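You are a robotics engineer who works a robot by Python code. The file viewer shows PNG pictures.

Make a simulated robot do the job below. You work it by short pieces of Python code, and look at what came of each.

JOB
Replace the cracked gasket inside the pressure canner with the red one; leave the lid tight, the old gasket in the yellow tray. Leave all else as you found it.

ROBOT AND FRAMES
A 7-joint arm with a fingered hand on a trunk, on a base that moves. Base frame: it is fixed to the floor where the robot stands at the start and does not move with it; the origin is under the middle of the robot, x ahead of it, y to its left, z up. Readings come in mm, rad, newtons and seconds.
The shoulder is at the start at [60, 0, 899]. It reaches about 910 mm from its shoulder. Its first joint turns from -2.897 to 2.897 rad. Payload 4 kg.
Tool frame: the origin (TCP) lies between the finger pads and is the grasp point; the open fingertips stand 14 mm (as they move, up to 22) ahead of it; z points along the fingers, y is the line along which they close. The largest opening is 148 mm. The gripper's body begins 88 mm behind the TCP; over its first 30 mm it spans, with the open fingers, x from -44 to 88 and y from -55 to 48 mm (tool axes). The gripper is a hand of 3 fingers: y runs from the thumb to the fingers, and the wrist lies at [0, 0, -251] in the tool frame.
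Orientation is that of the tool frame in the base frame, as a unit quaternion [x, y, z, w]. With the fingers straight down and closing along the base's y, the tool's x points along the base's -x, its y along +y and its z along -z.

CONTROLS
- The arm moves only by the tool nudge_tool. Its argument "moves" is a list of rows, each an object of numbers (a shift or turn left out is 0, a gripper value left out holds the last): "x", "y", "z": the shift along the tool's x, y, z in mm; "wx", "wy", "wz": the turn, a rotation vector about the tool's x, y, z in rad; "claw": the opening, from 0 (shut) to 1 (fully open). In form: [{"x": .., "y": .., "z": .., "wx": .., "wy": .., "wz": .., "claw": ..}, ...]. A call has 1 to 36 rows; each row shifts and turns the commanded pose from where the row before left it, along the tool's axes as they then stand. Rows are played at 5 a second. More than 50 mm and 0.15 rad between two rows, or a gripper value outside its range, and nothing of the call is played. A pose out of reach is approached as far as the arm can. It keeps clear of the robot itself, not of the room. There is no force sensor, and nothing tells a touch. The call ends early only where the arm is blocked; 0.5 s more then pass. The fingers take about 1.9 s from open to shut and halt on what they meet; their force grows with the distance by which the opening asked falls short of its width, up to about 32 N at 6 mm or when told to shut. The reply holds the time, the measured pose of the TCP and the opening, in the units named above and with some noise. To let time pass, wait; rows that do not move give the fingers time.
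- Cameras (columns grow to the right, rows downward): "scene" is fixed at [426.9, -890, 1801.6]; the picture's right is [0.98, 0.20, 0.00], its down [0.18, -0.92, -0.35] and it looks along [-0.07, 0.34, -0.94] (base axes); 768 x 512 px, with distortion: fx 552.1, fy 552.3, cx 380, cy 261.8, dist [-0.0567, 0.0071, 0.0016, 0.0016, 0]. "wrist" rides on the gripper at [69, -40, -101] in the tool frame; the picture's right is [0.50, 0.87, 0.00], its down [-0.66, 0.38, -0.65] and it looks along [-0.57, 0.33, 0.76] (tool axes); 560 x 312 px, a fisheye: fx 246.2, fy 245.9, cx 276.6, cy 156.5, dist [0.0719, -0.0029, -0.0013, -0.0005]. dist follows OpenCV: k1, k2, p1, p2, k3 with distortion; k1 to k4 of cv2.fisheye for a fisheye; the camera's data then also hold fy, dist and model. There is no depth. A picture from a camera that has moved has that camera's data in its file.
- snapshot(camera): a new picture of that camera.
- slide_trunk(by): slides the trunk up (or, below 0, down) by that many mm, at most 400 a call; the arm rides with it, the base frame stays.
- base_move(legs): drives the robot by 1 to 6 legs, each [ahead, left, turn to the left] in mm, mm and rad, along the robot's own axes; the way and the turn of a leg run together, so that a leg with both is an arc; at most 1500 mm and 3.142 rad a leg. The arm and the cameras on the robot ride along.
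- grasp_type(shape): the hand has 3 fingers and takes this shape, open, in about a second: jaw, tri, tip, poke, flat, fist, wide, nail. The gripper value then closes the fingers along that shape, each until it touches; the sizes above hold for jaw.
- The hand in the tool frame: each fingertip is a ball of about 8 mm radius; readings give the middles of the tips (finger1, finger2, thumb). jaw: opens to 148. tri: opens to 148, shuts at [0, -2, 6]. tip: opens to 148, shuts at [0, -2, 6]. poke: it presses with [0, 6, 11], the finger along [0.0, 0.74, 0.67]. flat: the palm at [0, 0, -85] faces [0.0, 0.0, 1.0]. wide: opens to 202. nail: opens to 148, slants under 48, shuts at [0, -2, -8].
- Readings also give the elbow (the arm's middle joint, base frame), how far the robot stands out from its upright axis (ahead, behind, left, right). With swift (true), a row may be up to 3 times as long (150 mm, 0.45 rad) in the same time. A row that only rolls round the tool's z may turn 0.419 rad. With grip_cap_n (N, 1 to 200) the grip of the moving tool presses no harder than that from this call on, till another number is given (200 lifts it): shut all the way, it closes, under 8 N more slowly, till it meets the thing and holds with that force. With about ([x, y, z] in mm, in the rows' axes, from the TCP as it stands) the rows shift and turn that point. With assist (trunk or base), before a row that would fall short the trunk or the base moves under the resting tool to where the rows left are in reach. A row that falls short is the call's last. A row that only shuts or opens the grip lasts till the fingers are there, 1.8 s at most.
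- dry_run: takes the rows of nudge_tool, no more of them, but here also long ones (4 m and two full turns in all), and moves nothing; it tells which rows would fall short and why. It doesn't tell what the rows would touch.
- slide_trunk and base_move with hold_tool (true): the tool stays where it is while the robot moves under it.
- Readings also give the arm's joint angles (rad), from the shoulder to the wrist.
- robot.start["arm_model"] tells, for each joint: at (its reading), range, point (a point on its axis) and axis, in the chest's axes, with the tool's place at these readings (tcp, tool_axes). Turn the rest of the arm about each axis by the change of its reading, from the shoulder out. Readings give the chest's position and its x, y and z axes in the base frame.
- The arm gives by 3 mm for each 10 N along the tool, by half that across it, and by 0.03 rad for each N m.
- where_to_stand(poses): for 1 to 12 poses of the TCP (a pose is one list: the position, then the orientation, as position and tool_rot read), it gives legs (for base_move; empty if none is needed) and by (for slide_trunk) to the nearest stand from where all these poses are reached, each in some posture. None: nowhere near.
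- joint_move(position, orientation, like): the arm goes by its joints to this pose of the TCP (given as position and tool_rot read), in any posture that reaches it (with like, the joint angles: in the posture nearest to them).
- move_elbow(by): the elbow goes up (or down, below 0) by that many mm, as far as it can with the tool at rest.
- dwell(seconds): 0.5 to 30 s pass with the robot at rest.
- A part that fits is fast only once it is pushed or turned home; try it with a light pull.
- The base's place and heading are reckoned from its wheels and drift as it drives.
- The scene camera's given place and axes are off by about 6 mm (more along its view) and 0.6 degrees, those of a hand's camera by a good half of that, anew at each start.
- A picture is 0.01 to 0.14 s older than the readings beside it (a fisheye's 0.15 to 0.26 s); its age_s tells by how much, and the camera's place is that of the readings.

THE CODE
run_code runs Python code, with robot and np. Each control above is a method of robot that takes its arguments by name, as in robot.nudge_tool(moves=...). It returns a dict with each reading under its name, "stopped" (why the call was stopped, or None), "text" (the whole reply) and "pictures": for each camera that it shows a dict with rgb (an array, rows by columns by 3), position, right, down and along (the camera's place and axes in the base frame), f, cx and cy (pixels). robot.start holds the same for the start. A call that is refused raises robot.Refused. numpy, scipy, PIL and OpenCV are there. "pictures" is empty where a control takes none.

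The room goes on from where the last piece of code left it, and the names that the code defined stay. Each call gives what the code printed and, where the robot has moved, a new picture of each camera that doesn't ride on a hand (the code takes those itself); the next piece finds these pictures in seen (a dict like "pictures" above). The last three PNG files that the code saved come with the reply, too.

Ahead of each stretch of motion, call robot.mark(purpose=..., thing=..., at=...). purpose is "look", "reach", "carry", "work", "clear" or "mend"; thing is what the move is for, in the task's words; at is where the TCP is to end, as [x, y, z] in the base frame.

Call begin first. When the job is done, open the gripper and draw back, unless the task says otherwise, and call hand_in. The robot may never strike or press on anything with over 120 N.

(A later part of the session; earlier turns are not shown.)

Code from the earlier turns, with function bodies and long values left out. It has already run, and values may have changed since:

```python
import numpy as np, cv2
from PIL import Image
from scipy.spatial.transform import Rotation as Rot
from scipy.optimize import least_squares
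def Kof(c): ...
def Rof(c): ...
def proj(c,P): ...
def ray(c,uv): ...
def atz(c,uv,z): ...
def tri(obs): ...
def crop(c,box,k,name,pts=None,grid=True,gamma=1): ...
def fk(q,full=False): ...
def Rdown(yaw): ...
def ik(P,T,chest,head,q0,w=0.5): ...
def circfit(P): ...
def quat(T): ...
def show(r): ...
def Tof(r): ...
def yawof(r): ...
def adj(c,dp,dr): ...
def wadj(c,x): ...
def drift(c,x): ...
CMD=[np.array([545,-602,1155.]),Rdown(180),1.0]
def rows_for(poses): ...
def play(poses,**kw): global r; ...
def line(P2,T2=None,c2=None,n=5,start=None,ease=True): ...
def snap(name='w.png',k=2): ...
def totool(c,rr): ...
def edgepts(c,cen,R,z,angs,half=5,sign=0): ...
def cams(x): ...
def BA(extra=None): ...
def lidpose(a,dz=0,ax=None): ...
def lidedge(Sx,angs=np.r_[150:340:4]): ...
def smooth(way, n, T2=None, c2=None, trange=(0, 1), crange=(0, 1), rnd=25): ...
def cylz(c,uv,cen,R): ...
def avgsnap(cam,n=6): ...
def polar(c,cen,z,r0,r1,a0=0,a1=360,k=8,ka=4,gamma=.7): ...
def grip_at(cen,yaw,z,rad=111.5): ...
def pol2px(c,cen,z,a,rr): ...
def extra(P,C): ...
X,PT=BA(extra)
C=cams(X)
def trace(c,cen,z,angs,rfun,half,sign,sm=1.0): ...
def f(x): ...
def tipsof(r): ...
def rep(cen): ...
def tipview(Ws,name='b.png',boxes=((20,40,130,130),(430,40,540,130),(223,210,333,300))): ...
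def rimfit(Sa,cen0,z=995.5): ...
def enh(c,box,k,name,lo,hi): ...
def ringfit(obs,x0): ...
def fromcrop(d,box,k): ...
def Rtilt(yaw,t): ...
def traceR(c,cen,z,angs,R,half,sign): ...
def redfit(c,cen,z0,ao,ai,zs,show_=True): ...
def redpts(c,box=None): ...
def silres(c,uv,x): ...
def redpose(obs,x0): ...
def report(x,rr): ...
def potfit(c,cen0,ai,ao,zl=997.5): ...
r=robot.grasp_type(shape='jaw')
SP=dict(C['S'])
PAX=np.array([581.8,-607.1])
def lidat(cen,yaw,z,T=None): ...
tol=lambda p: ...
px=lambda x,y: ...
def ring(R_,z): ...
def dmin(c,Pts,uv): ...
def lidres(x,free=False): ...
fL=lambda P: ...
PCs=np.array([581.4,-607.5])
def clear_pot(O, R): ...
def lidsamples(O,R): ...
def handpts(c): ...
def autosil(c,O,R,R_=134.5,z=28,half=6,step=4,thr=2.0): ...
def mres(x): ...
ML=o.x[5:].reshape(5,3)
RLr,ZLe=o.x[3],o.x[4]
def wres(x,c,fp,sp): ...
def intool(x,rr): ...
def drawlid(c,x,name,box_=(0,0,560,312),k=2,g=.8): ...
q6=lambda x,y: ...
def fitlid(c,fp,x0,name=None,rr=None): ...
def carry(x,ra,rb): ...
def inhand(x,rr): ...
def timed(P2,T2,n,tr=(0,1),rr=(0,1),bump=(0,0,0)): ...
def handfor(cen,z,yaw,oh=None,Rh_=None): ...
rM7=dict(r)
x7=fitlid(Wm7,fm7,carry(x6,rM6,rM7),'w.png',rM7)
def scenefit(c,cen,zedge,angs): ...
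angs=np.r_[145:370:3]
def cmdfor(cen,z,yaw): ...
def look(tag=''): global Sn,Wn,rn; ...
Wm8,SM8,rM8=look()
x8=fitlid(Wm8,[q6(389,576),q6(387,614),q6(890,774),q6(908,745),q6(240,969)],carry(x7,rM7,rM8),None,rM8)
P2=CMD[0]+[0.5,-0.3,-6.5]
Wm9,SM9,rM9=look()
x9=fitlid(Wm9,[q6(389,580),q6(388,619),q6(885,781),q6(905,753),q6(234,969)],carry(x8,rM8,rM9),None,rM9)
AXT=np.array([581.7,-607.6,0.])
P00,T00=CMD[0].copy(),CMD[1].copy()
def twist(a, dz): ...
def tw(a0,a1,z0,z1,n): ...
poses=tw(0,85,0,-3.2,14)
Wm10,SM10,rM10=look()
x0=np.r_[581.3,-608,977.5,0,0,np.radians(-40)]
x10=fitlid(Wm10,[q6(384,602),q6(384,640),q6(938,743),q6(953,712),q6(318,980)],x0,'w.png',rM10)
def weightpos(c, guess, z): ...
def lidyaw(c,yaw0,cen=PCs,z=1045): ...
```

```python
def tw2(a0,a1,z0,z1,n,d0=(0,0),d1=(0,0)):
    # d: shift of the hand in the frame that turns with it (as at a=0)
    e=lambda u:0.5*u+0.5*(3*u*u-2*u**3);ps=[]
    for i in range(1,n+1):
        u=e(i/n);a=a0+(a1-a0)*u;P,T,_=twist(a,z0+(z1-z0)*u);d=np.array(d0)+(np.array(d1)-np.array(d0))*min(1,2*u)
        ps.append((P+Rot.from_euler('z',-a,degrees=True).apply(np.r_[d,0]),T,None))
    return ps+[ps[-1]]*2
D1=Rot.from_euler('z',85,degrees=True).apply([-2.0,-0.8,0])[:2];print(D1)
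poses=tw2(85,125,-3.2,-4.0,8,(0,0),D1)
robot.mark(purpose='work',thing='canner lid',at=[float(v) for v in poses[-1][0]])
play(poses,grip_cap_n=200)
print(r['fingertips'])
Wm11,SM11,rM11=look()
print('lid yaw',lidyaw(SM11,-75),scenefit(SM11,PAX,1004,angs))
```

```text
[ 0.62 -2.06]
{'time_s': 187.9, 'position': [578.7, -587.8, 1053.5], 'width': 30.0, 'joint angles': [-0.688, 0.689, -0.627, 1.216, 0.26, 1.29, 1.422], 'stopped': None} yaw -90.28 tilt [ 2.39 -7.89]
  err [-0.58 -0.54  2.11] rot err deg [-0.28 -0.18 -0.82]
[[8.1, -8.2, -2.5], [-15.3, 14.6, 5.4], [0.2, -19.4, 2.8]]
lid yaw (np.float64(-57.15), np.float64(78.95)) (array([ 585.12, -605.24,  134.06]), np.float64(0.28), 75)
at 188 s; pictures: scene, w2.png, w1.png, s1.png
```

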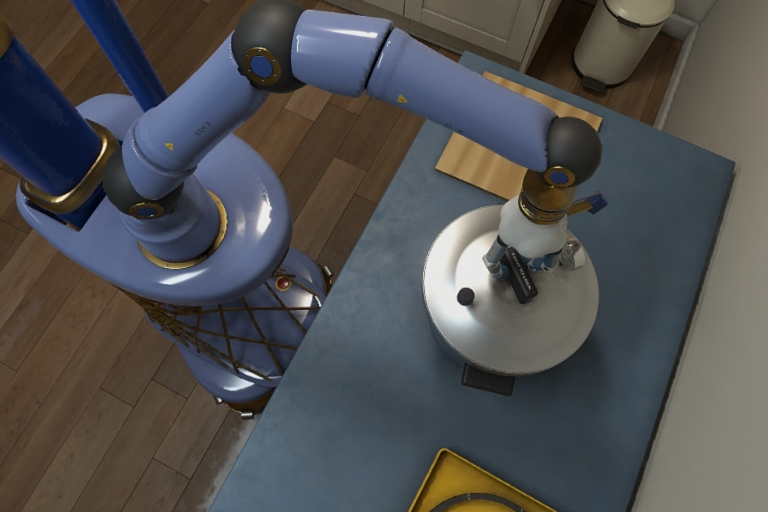

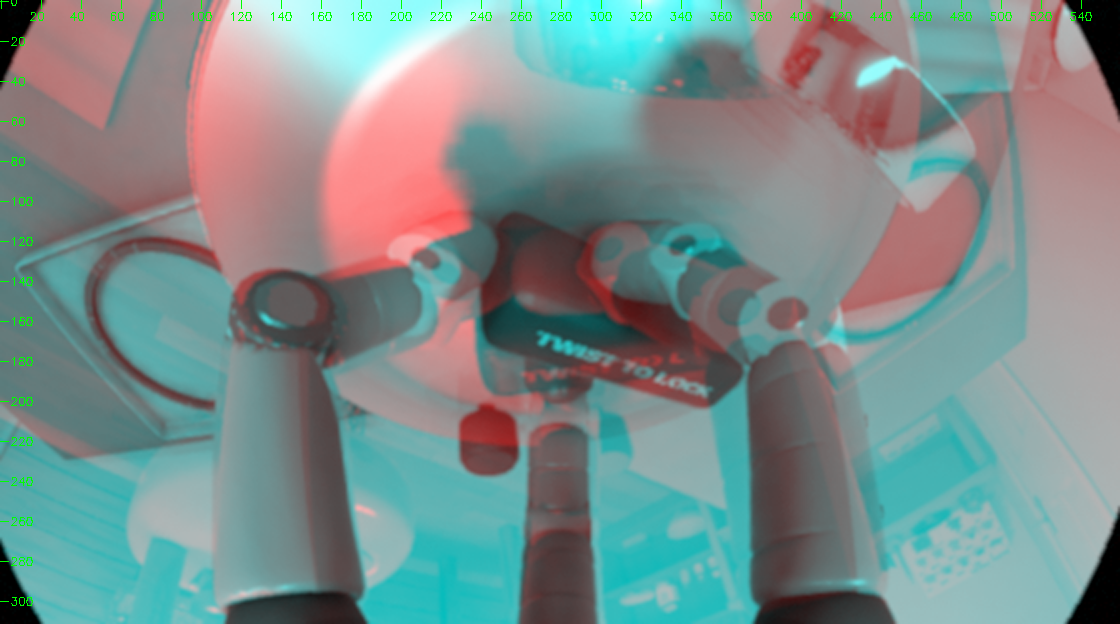

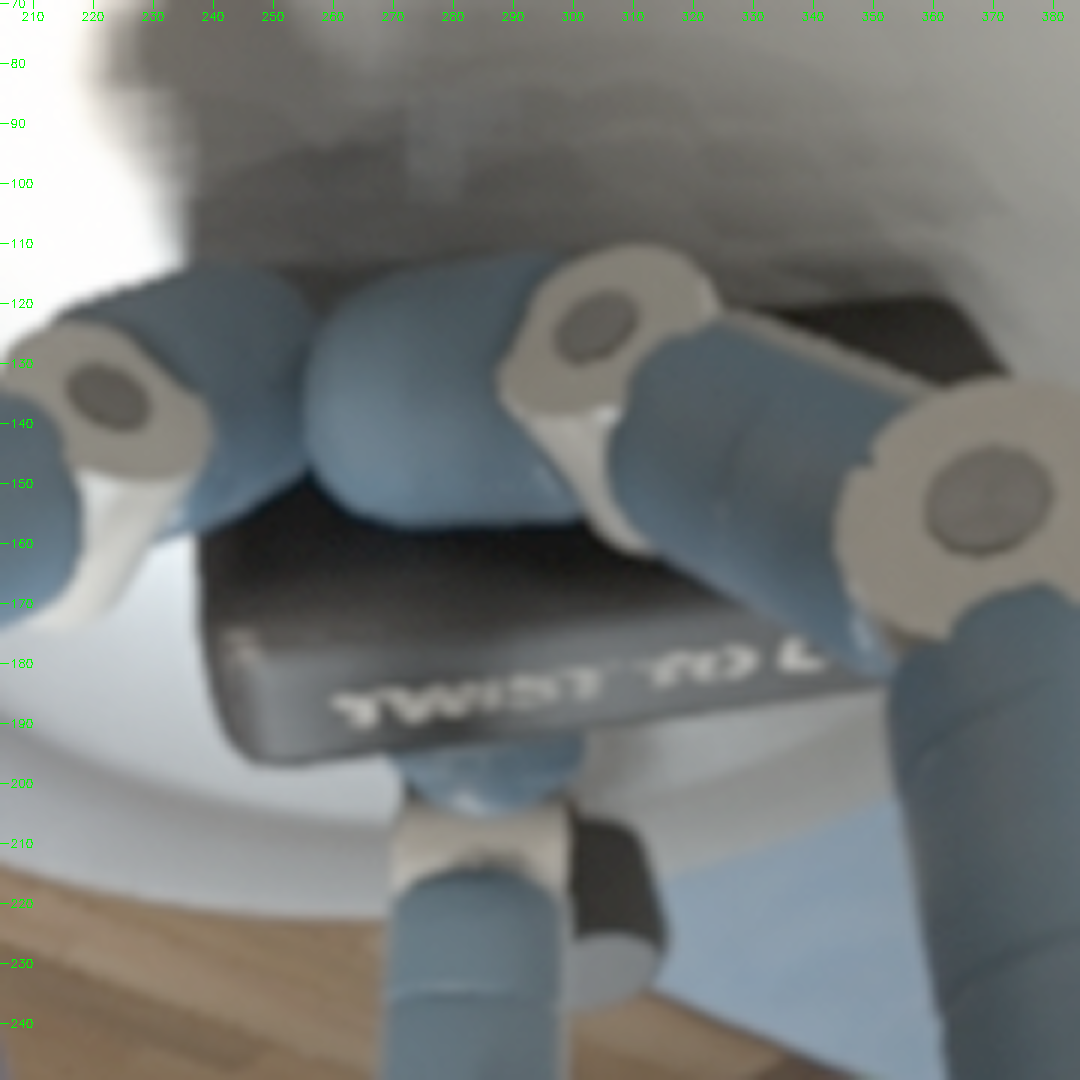

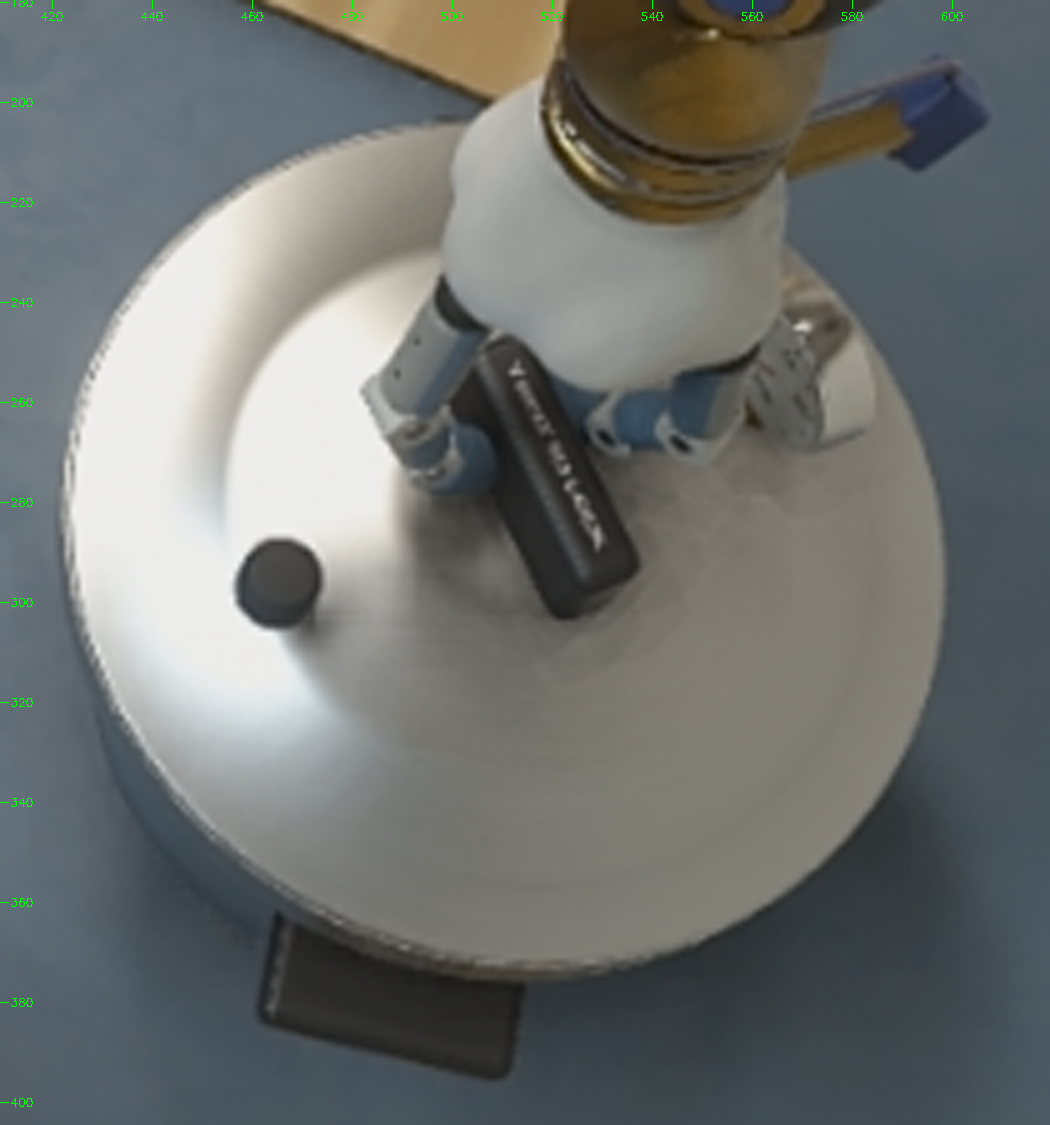

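```python
def handlefit(c,ref=SP):
    # near side handle: shift of its two outer corners against the reference picture
    out=[]
    g=cv2.resize(c['rgb'].astype(np.float32).mean(2),None,fx=8,fy=8,interpolation=cv2.INTER_CUBIC);g0=cv2.resize(ref['rgb'].astype(np.float32).mean(2),None,fx=8,fy=8,interpolation=cv2.INTER_CUBIC)
    for u,v in ((463.5,386),(511.5,394.5)):
        U,V=int(u*8),int(v*8);t=g0[V-56:V+40,U-48:U+48];s_=g[V-56-64:V+40+64,U-48-64:U+48+64]
        m=cv2.matchTemplate(s_,t,cv2.TM_CCOEFF_NORMED);_,mx,_,loc=cv2.minMaxLoc(m);out.append((u+(loc[0]-64)/8,v+(loc[1]-64)/8))
    P=atz(c,out,955)[:,:2];d=P[1]-P[0];a=np.arctan2(d[1],d[0]);mid=P.mean(0)
    return np.round(mid,2),round(float(np.degrees(a)),2)
for nm,c in (('SP',SP),('SM9',SM9),('SM10',SM10),('SM11',SM11)): print(nm,handlefit(c))
for z in (1004,1006,1008): print(z,scenefit(SM11,(584,-606),z,angs),scenefit(SM11,(584,-606),z,np.r_[112:390:3]))
crop(Wm11,(0,0,560,312),2,'w.png',gamma=.8)
a=np.dstack([SM11['rgb'][...,1],SM10['rgb'][...,1],SM10['rgb'][...,1]]);cc=dict(SM11);cc['rgb']=a;crop(cc,(410,180,620,405),5,'s1.png',gamma=0.6)
```

```text
SP (array([ 578.47, -762.27]), 1.02)
SM9 (array([ 577.97, -762.08]), 0.84)
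SM10 (array([ 577.97, -762.08]), 0.84)
SM11 (array([ 576.12, -759.95]), -0.96)
1004 (array([ 585.12, -605.25,  134.06]), np.float64(0.26), 75) (array([ 585.16, -604.98,  134.17]), np.float64(0.26), 93)
1006 (array([ 584.72, -605.99,  133.73]), np.float64(0.3), 75) (array([ 584.78, -605.67,  133.83]), np.float64(0.26), 93)
1008 (array([ 584.35, -606.71,  133.39]), np.float64(0.33), 75) (array([ 584.39, -606.42,  133.51]), np.float64(0.32), 93)
at 188 s; pictures: w.png, s1.png
```

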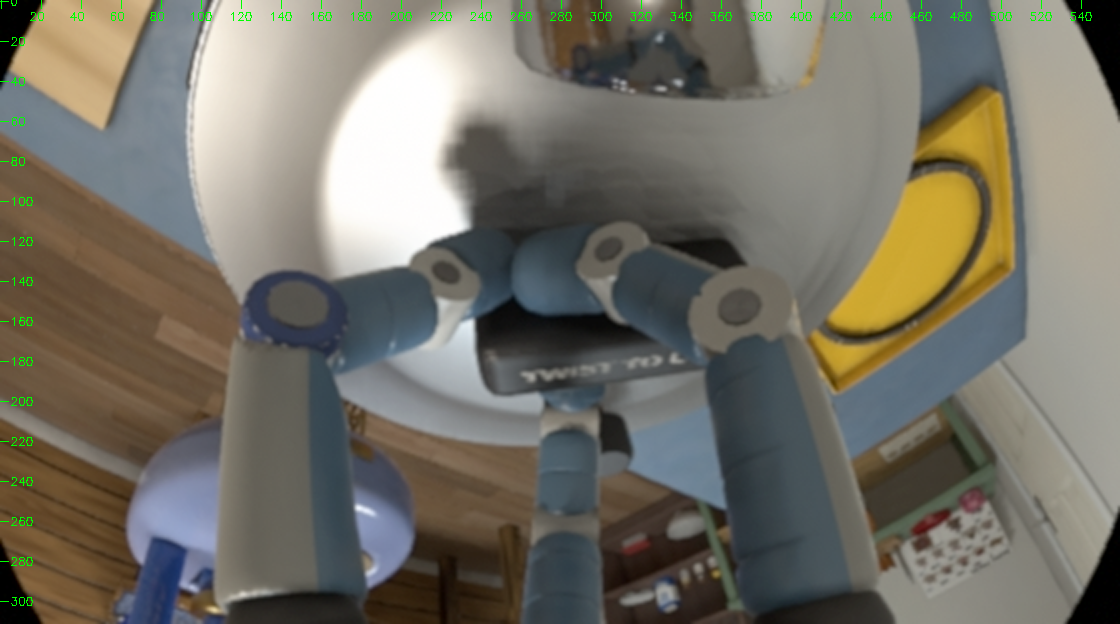

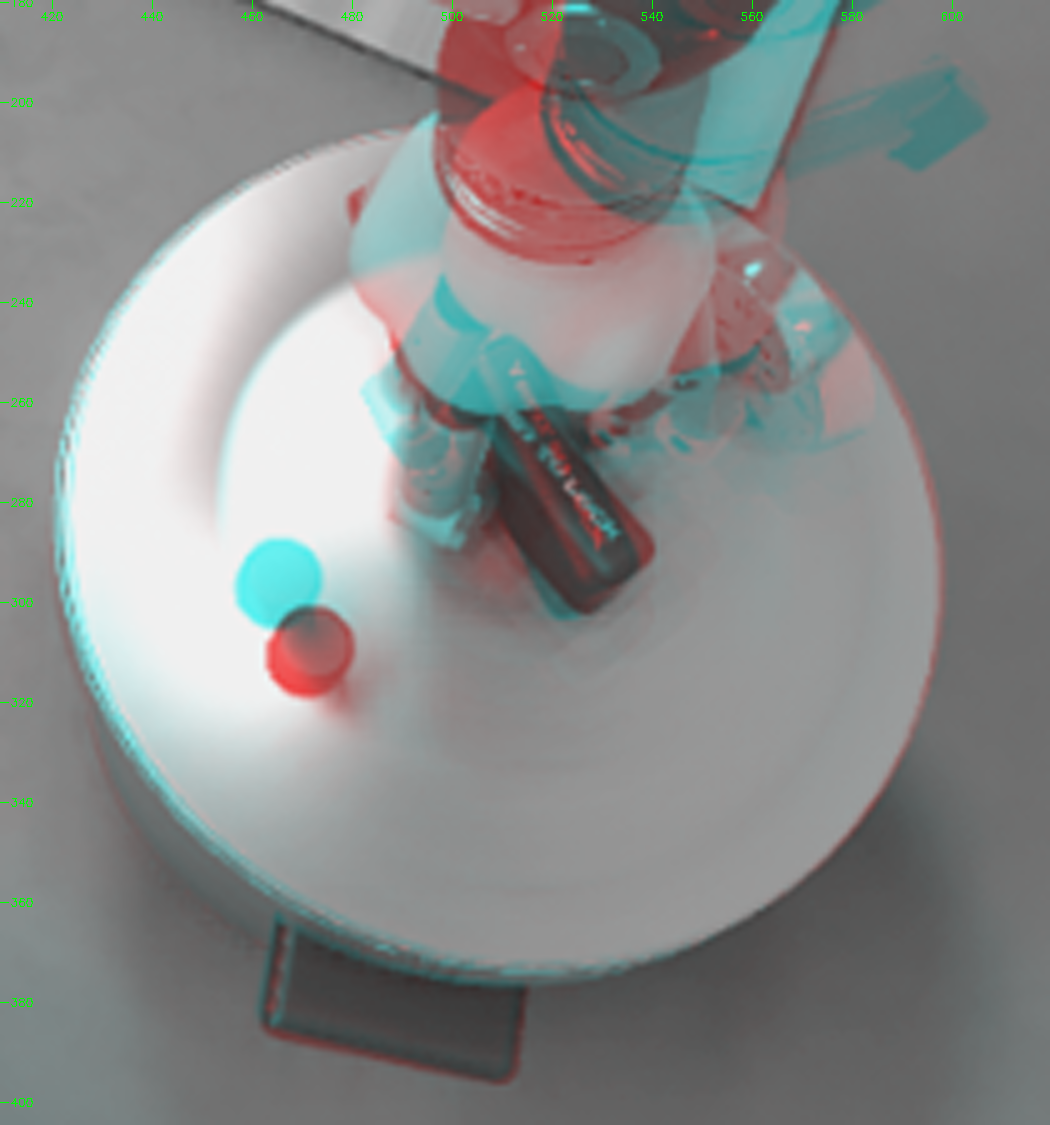

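```python
PCn=np.array([584.2,-605.7])
tk=atz(SM11,[[410+514/5-.5,180+364/5-.5],[410+602/5-.5,180+548/5-.5]],1069.5);print(tk,tk.mean(0),np.degrees(np.arctan2(*(tk[1]-tk[0])[1::-1])))
print(lidyaw(SM11,-58,PCn,1043))
x0=np.r_[584,-606,977.5,0,0,np.radians(-58)]
def wres2(x,c,idx,fp,sp):
    R=Rot.from_rotvec(x[3:6]).as_matrix();f=lambda P:P@R.T+x[:3]
    return np.r_[(proj(c,f(ML[idx]))-fp).ravel()*2,dmin(c,f(ring(RLr,ZLe)),sp),x[3:5]*200]
x=x0
for half in (10,6,4):
    e=autosil(Wm11,x[:3],Rot.from_rotvec(x[3:6]).as_matrix(),R_=RLr,z=ZLe,half=half,step=3)
    o=least_squares(wres2,x,args=(Wm11,[0,1,4],[q6(334,700),q6(349,727),q6(598,971)],e),loss='cauchy',f_scale=half/5,x_scale=[1,1,1,.01,.01,.01],diff_step=1e-5);x=o.x
x11=x;print(x11,np.degrees(x[3:]),np.round(o.fun[:6]/2,1))
R11=Rot.from_euler('z',x11[5]).as_matrix();print('tips in lid frame',(tipsof(r)-x11[:3])@R11)
```

```text
[[ 568.79 -579.35 1069.5 ]
 [ 599.45 -629.44 1069.5 ]] [ 584.12 -604.39 1069.5 ] -58.52251010844494
(np.float64(-57.44), np.float64(81.76))
[ 582.35 -605.24  976.81   -0.     -0.     -0.99] [ -0.21  -0.06 -56.71] [-0.1  0.2  1.7 -0.6  0.   1.2]
tips in lid frame [[-19.26  17.88  78.37]
 [-12.16 -14.48  72.71]
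 [-32.09  17.2   71.26]]
at 188 s; pictures: none, as the robot has not moved
```

```python
AXN=np.array([583.9,-605.4]);LY=-57.3;RF=35.;CF=(2*RF-16)/148
def couple(psi,z=1056.5,d=(0,0)):
    u=np.array([np.cos(np.radians(psi-60)),np.sin(np.radians(psi-60))]);return np.r_[AXN+u*RF/2+d,z],Rdown(psi)
PB,TB=couple(-32)
yl=np.array([-np.sin(np.radians(LY)),np.cos(np.radians(LY)),0])
P0_=CMD[0].copy();T0_=CMD[1].copy()
poses=[(P0_+2*yl+[0,0,1],T0_,0.29),(P0_+4*yl+[0,0,3],T0_,CF)]
sv=list(CMD);CMD[:]=poses[-1]
poses+=smooth([P0_+4*yl+[0,0,46],np.r_[PB[:2],P0_[2]+46],PB],19,TB,None,trange=(0.27,0.68),rnd=8)
CMD[:]=sv
poses+=[(PB,TB,None)]*2
Ol=np.r_[AXN,976.8];Rl=Rot.from_euler('z',LY,degrees=True).as_matrix()
def bardist(Pl): return np.linalg.norm(np.maximum(0,np.abs(Pl-[0,0,75])-[38,10,17]),axis=1)
LSg=lidsamples(Ol,Rl)[-54:]
for p_ in poses:
    hp=handpts(CF)@p_[1].T+p_[0];tl=(hp[[0,4,8]]-Ol)@Rl
    print(p_[0].round(0),'tips-bar',(bardist(tl)-8).round(0),'gauge/weight',int(np.linalg.norm(hp[:,None]-LSg[None],axis=2).min()))
rows,end=rows_for(poses);print([round(float(np.linalg.norm([w.get(k,0) for k in('wx','wy','wz')])),3) for w in rows]);print(robot.dry_run(moves=rows)['text'])
```

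```text
[ 581. -586. 1052.] tips-bar [ 6.  9. 10.] gauge/weight 35
[ 583. -585. 1054.] tips-bar [ 8.  7. 12.] gauge/weight 34
[ 583. -585. 1057.] tips-bar [ 8.  7. 12.] gauge/weight 35
[ 583. -585. 1060.] tips-bar [ 8.  7. 12.] gauge/weight 35
[ 583. -585. 1065.] tips-bar [ 8.  7. 12.] gauge/weight 35
[ 583. -585. 1071.] tips-bar [ 8.  7. 12.] gauge/weight 36
[ 583. -585. 1078.] tips-bar [10.  8. 12.] gauge/weight 37
[ 583. -585. 1086.] tips-bar [15. 11. 12.] gauge/weight 36
[ 583. -586. 1093.] tips-bar [22. 17. 14.] gauge/weight 35
[ 583. -590. 1097.] tips-bar [25. 21. 13.] gauge/weight 35
[ 583. -599. 1097.] tips-bar [25. 22. 12.] gauge/weight 36
[ 583. -607. 1097.] tips-bar [23. 23. 13.] gauge/weight 37
[ 583. -616. 1097.] tips-bar [21. 24. 14.] gauge/weight 38
[ 583. -622. 1094.] tips-bar [17. 21. 14.] gauge/weight 37
[ 583. -623. 1088.] tips-bar [12. 16. 12.] gauge/weight 34
[ 583. -623. 1080.] tips-bar [ 8. 13.  8.] gauge/weight 32
[ 583. -623. 1073.] tips-bar [ 7. 13.  7.] gauge/weight 31
[ 583. -623. 1067.] tips-bar [ 7. 13.  7.] gauge/weight 27
[ 583. -623. 1063.] tips-bar [ 7. 13.  7.] gauge/weight 24
[ 583. -623. 1059.] tips-bar [ 7. 13.  7.] gauge/weight 22
[ 583. -623. 1056.] tips-bar [ 7. 13.  7.] gauge/weight 21
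[ 583. -623. 1056.] tips-bar [ 7. 13.  7.] gauge/weight 21
[ 583. -623. 1056.] tips-bar [ 7. 13.  7.] gauge/weight 21
[0.0, 0.0, 0.0, 0.0, 0.0, 0.0, 0.0, 0.082, 0.122, 0.143, 0.154, 0.154, 0.144, 0.124, 0.087, 0.0, 0.0, 0.0, 0.0, 0.0, 0.0, 0.0, 0.0]
every row is in reach
fingertips at the last pose, as now bent (base frame): [[580.0, -612.0, 1058.0], [588.0, -644.0, 1051.0], [567.0, -613.0, 1054.0]]
at 188 s; pictures: scene
```

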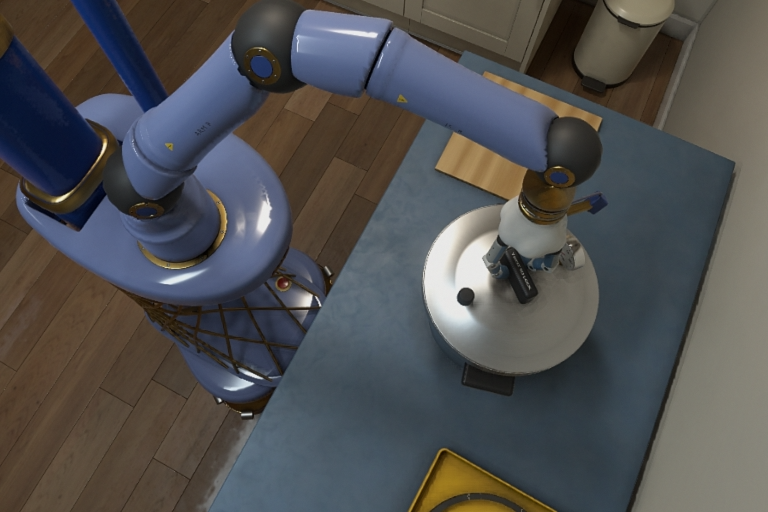

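```python
poses=[(P0_,T0_,CF)]
poses+=smooth([P0_+2*yl+[0,0,46],np.r_[PB[:2],P0_[2]+46],PB],18,TB,None,trange=(0.24,0.74),rnd=8)
poses+=[(PB,TB,None)]*2
print(min((bardist(((handpts(CF)@p_[1].T+p_[0])[[0,4,8]]-Ol)@Rl)-8).min() for p_ in poses))
robot.mark(purpose='mend',thing='canner lid handle (new hold after the thumb slipped)',at=[float(v) for v in PB])
play(poses)
print(r['fingertips'],(tipsof(r)-Ol)@Rl)
def look2():
    W_=avgsnap('wrist',4);rn=dict(r);Wn=wadj(W_,X[6:12])
    Sx=avgsnap('scene',8);Sn=dict(C['S']);Sn['rgb']=Sx['rgb']
    crop(Wn,(0,0,560,312),2,'w.png',gamma=.7);crop(Sn,(410,180,620,405),5,'s1.png',gamma=0.8)
    return Wn,Sn,rn
Wm12,SM12,rM12=look2()
print(handlefit(SM12),lidyaw(SM12,-58,PCn,1043),scenefit(SM12,PCn,1004,angs))
```

```text
4.18762867364136
{'time_s': 193.0, 'position': [583.0, -623.1, 1055.8], 'width': 55.6, 'joint angles': [-0.396, 0.696, -0.358, 1.107, 0.23, 1.379, 0.356], 'stopped': None} yaw -31.59 tilt [-0.21  0.14]
  err [-0.29 -0.21 -0.7 ] rot err deg [0.14 0.21 0.41]
[[30.3, 17.1, 6.2], [-29.4, 16.7, 6.0], [-0.4, -34.6, 5.1]] [[ 16.65  24.39  72.73]
 [ 42.18 -29.58  72.92]
 [-16.61 -25.7   74.05]]
(array([ 576.14, -760.04]), -0.81) (np.float64(-57.16), np.float64(81.76)) (array([ 584.9 , -605.6 ,  134.14]), np.float64(0.37), 75)
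at 193 s; pictures: scene, w.png, s1.png
```

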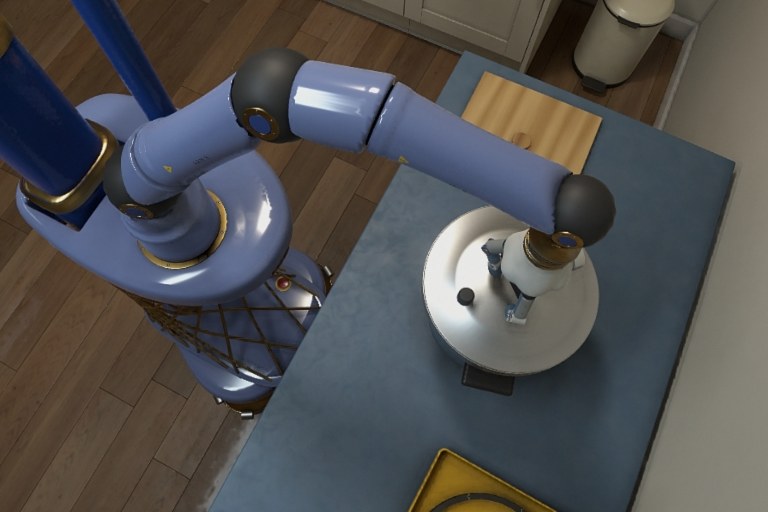

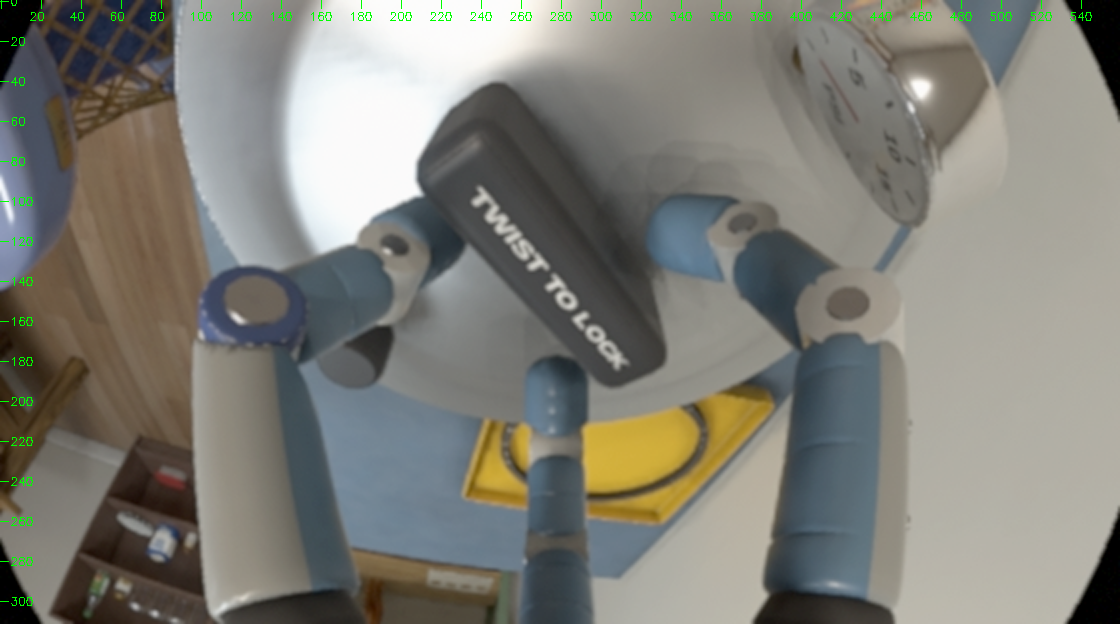

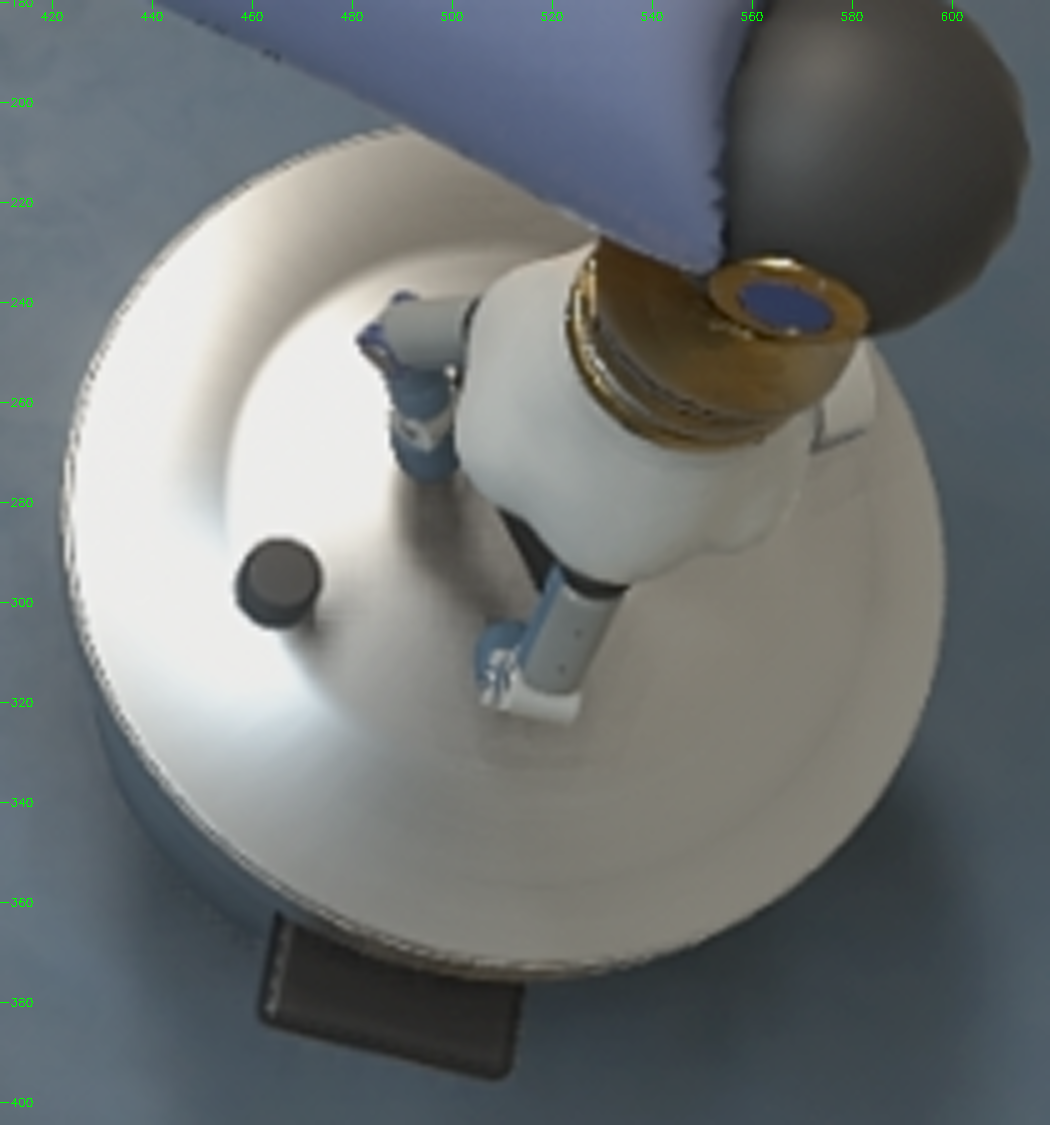

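```python
def cw(p0,p1,n):
    e=lambda u:0.5*u+0.5*(3*u*u-2*u**3)
    ps=[(*couple(p0+(p1-p0)*e(i/n),d=(0.4,0.3)),None) for i in range(1,n+1)];return ps+[ps[-1]]*2
poses=cw(-32,-62,6)
robot.mark(purpose='work',thing='canner lid',at=[float(v) for v in poses[-1][0]])
play(poses)
print(r['fingertips'],(tipsof(r)-Ol)@Rl)
Wm13,SM13,rM13=look2()
print(handlefit(SM13),lidyaw(SM13,-60,PCn,1043),scenefit(SM13,PCn,1004,angs))
```

```text
{'time_s': 195.1, 'position': [572.0, -621.3, 1056.0], 'width': 53.2, 'joint angles': [-0.464, 0.667, -0.454, 1.18, 0.283, 1.353, 0.824], 'stopped': None} yaw -60.71 tilt [0.08 0.14]
  err [-3.03 -1.36 -0.5 ] rot err deg [ 0.14 -0.08  1.29]
[[35.6, 16.0, 5.4], [-23.1, 14.5, 3.9], [0.2, -32.8, 5.3]] [[ 25.03  16.    73.86]
 [ 20.05 -42.51  75.22]
 [-25.79 -16.44  73.95]]
(array([ 576.02, -759.87]), -1.13) (np.float64(-58.92), np.float64(81.81)) (array([ 584.06, -604.29,  135.39]), np.float64(0.23), 75)
at 195 s; pictures: scene, w.png, s1.png
```

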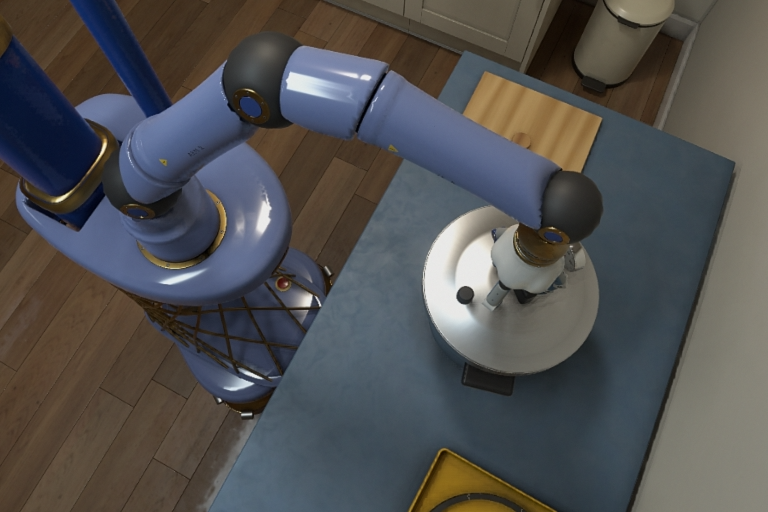

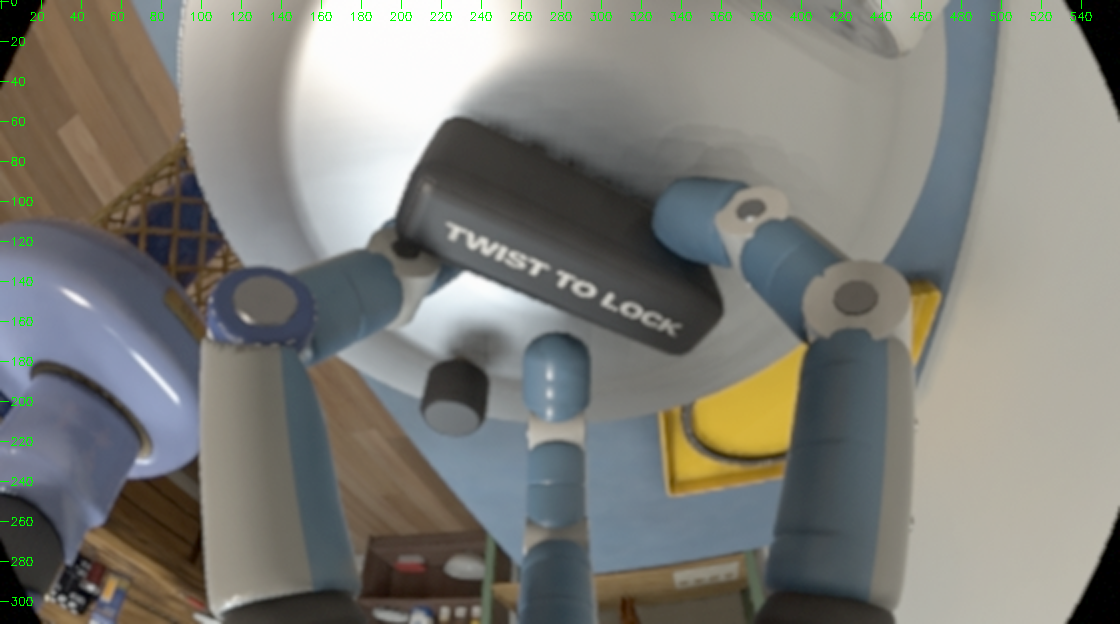

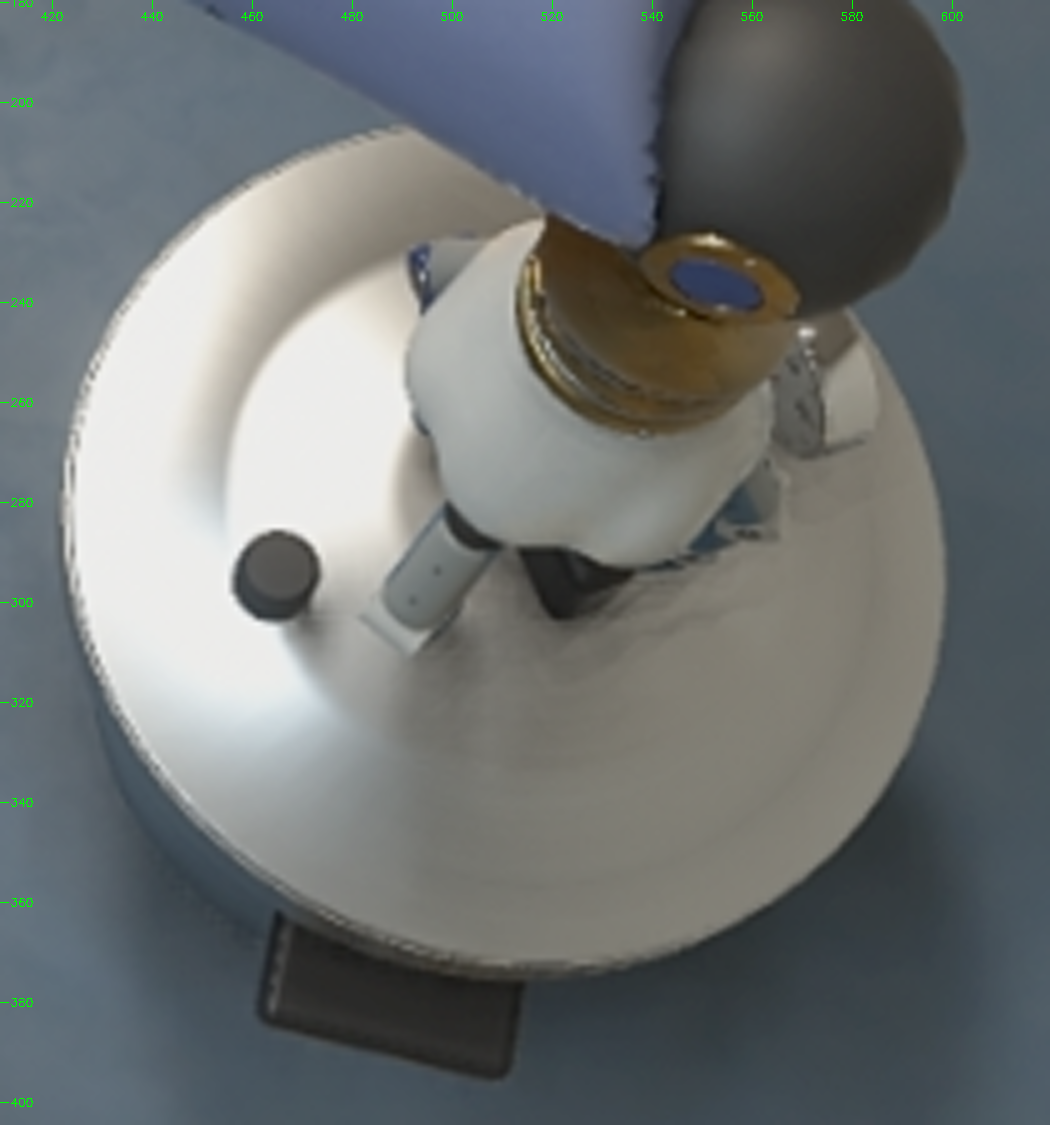

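```python
def cw2(p0,p1,n,d0,d1):
    e=lambda u:0.5*u+0.5*(3*u*u-2*u**3);d0=np.array(d0);d1=np.array(d1)
    ps=[(*couple(p0+(p1-p0)*e(i/n),d=d0+(d1-d0)*e(i/n)),None) for i in range(1,n+1)];return ps+[ps[-1]]*2
DA=np.array([0.4,0.3]);DB=DA-4.2*yl[:2]
poses=cw2(-62,-72,4,DA,DB)
robot.mark(purpose='work',thing='canner lid',at=[float(v) for v in poses[-1][0]])
play(poses)
print(r['fingertips'],(tipsof(r)-Ol)@Rl)
Wm14,SM14,rM14=look2()
print(handlefit(SM14),lidyaw(SM14,-62,PCn,1043),scenefit(SM14,PCn,1004,angs))
```

```text
{'time_s': 196.8, 'position': [565.7, -619.1, 1056.5], 'width': 53.4, 'joint angles': [-0.517, 0.654, -0.532, 1.227, 0.332, 1.333, 0.956], 'stopped': None} yaw -70.19 tilt [0.53 0.32]
  err [-3.36  1.27  0.  ] rot err deg [ 0.32 -0.53  1.81]
[[43.1, 14.1, 6.0], [-21.7, 13.8, 4.3], [-0.7, -30.5, 5.1]] [[ 25.06  16.21  74.12]
 [ 10.31 -46.9   75.14]
 [-28.19 -16.54  74.66]]
(array([ 573.75, -758.11]), -2.18) (np.float64(-60.82), np.float64(80.02)) (array([ 586.06, -603.73,  134.1 ]), np.float64(0.52), 75)
at 197 s; pictures: scene, w.png, s1.png
```

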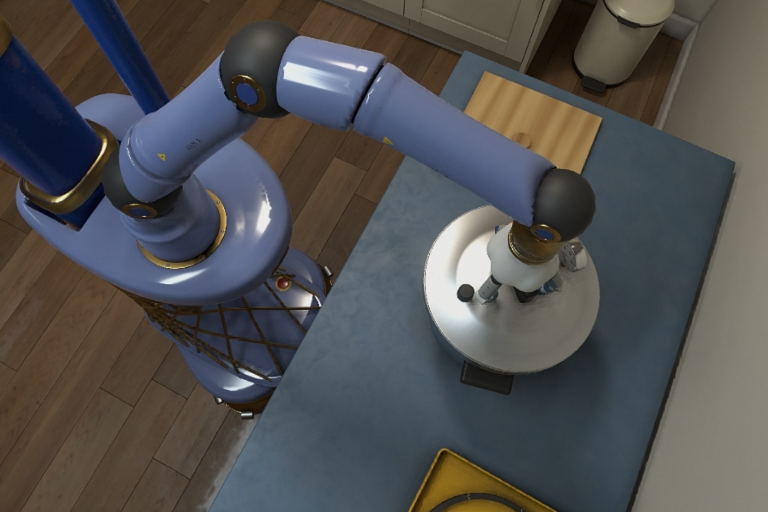

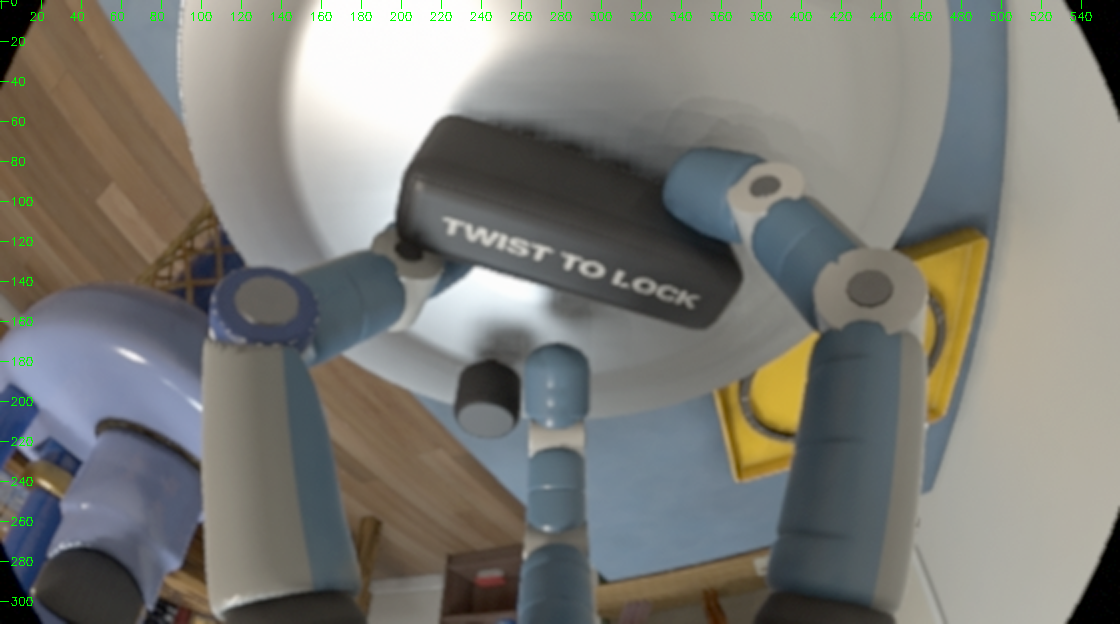

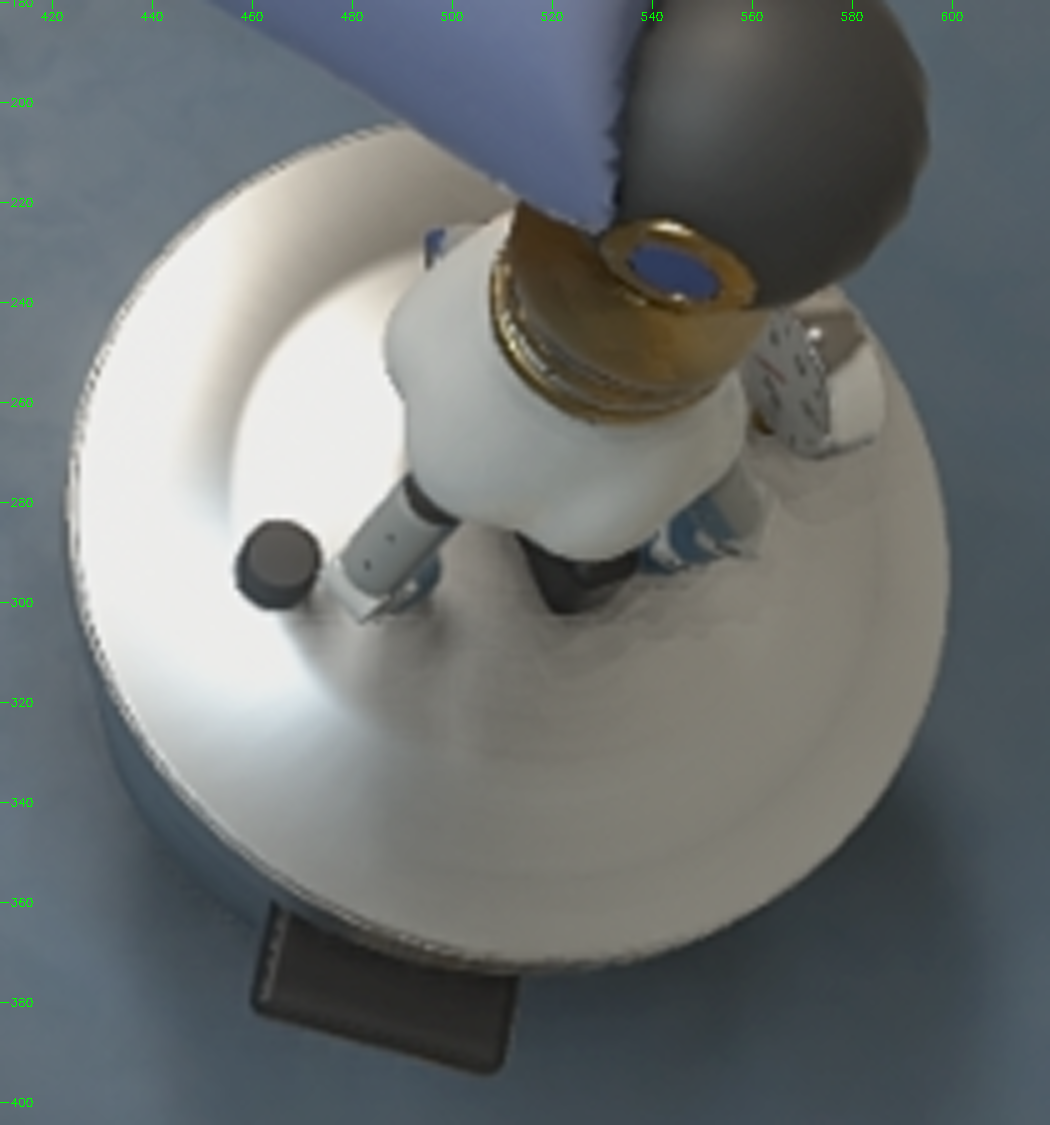

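```python
ws=[(k,v) for k,v in globals().items() if isinstance(v,dict) and 'rgb' in v and v['rgb'].shape[1]==560]
for k,v in ws[:14]: print(k,np.round(v['position'],0),np.round(v['along'],2))
print(C.keys())
tiles=[cv2.putText(v['rgb'].copy(),k,(10,30),0,1,(0,255,0),2) for k,v in ws[:9]]
Image.fromarray(np.vstack([np.hstack(tiles[i:i+3]) for i in (0,3,6)])).save('t.png')
crop(Wm12,(195,30,345,200),6,'w1.png',gamma=.6)
crop(Wm14,(190,45,380,225),6,'w2.png',gamma=.6)
```

```text
p [ -14. -431. 1224.] [ 0.57  0.33 -0.76]
W0 [ -14. -431. 1224.] [ 0.57  0.33 -0.76]
W1 [-164. -982. 1424.] [ 0.63  0.16 -0.76]
W2 [ 584. -668. 1256.] [-0.32  0.56 -0.76]
W3 [ 596. -670. 1206.] [-0.33  0.56 -0.76]
WT [ 72. -43. -99.] [-0.56  0.33  0.76]
W4 [ 594. -672. 1157.] [-0.32  0.57 -0.76]
W4a [ 598. -674. 1155.] [-0.32  0.56 -0.76]
W5 [ 593. -670. 1158.] [-0.32  0.57 -0.76]
W6 [ 628. -625. 1157.] [-0.63  0.18 -0.76]
W7 [ 628. -626. 1158.] [-0.64  0.18 -0.75]
W8 [ 617. -560. 1161.] [-0.51 -0.41 -0.75]
W9 [ 619. -557. 1165.] [-0.51 -0.41 -0.75]
W10 [ 619. -557. 1165.] [-0.51 -0.41 -0.75]
dict_keys(['S', 'W0', 'W1', 'W2', 'W3', 'W4', 'W15', 'W13', 'W8', 'W6', 'W14'])
at 197 s; pictures: t.png, w1.png, w2.png
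```

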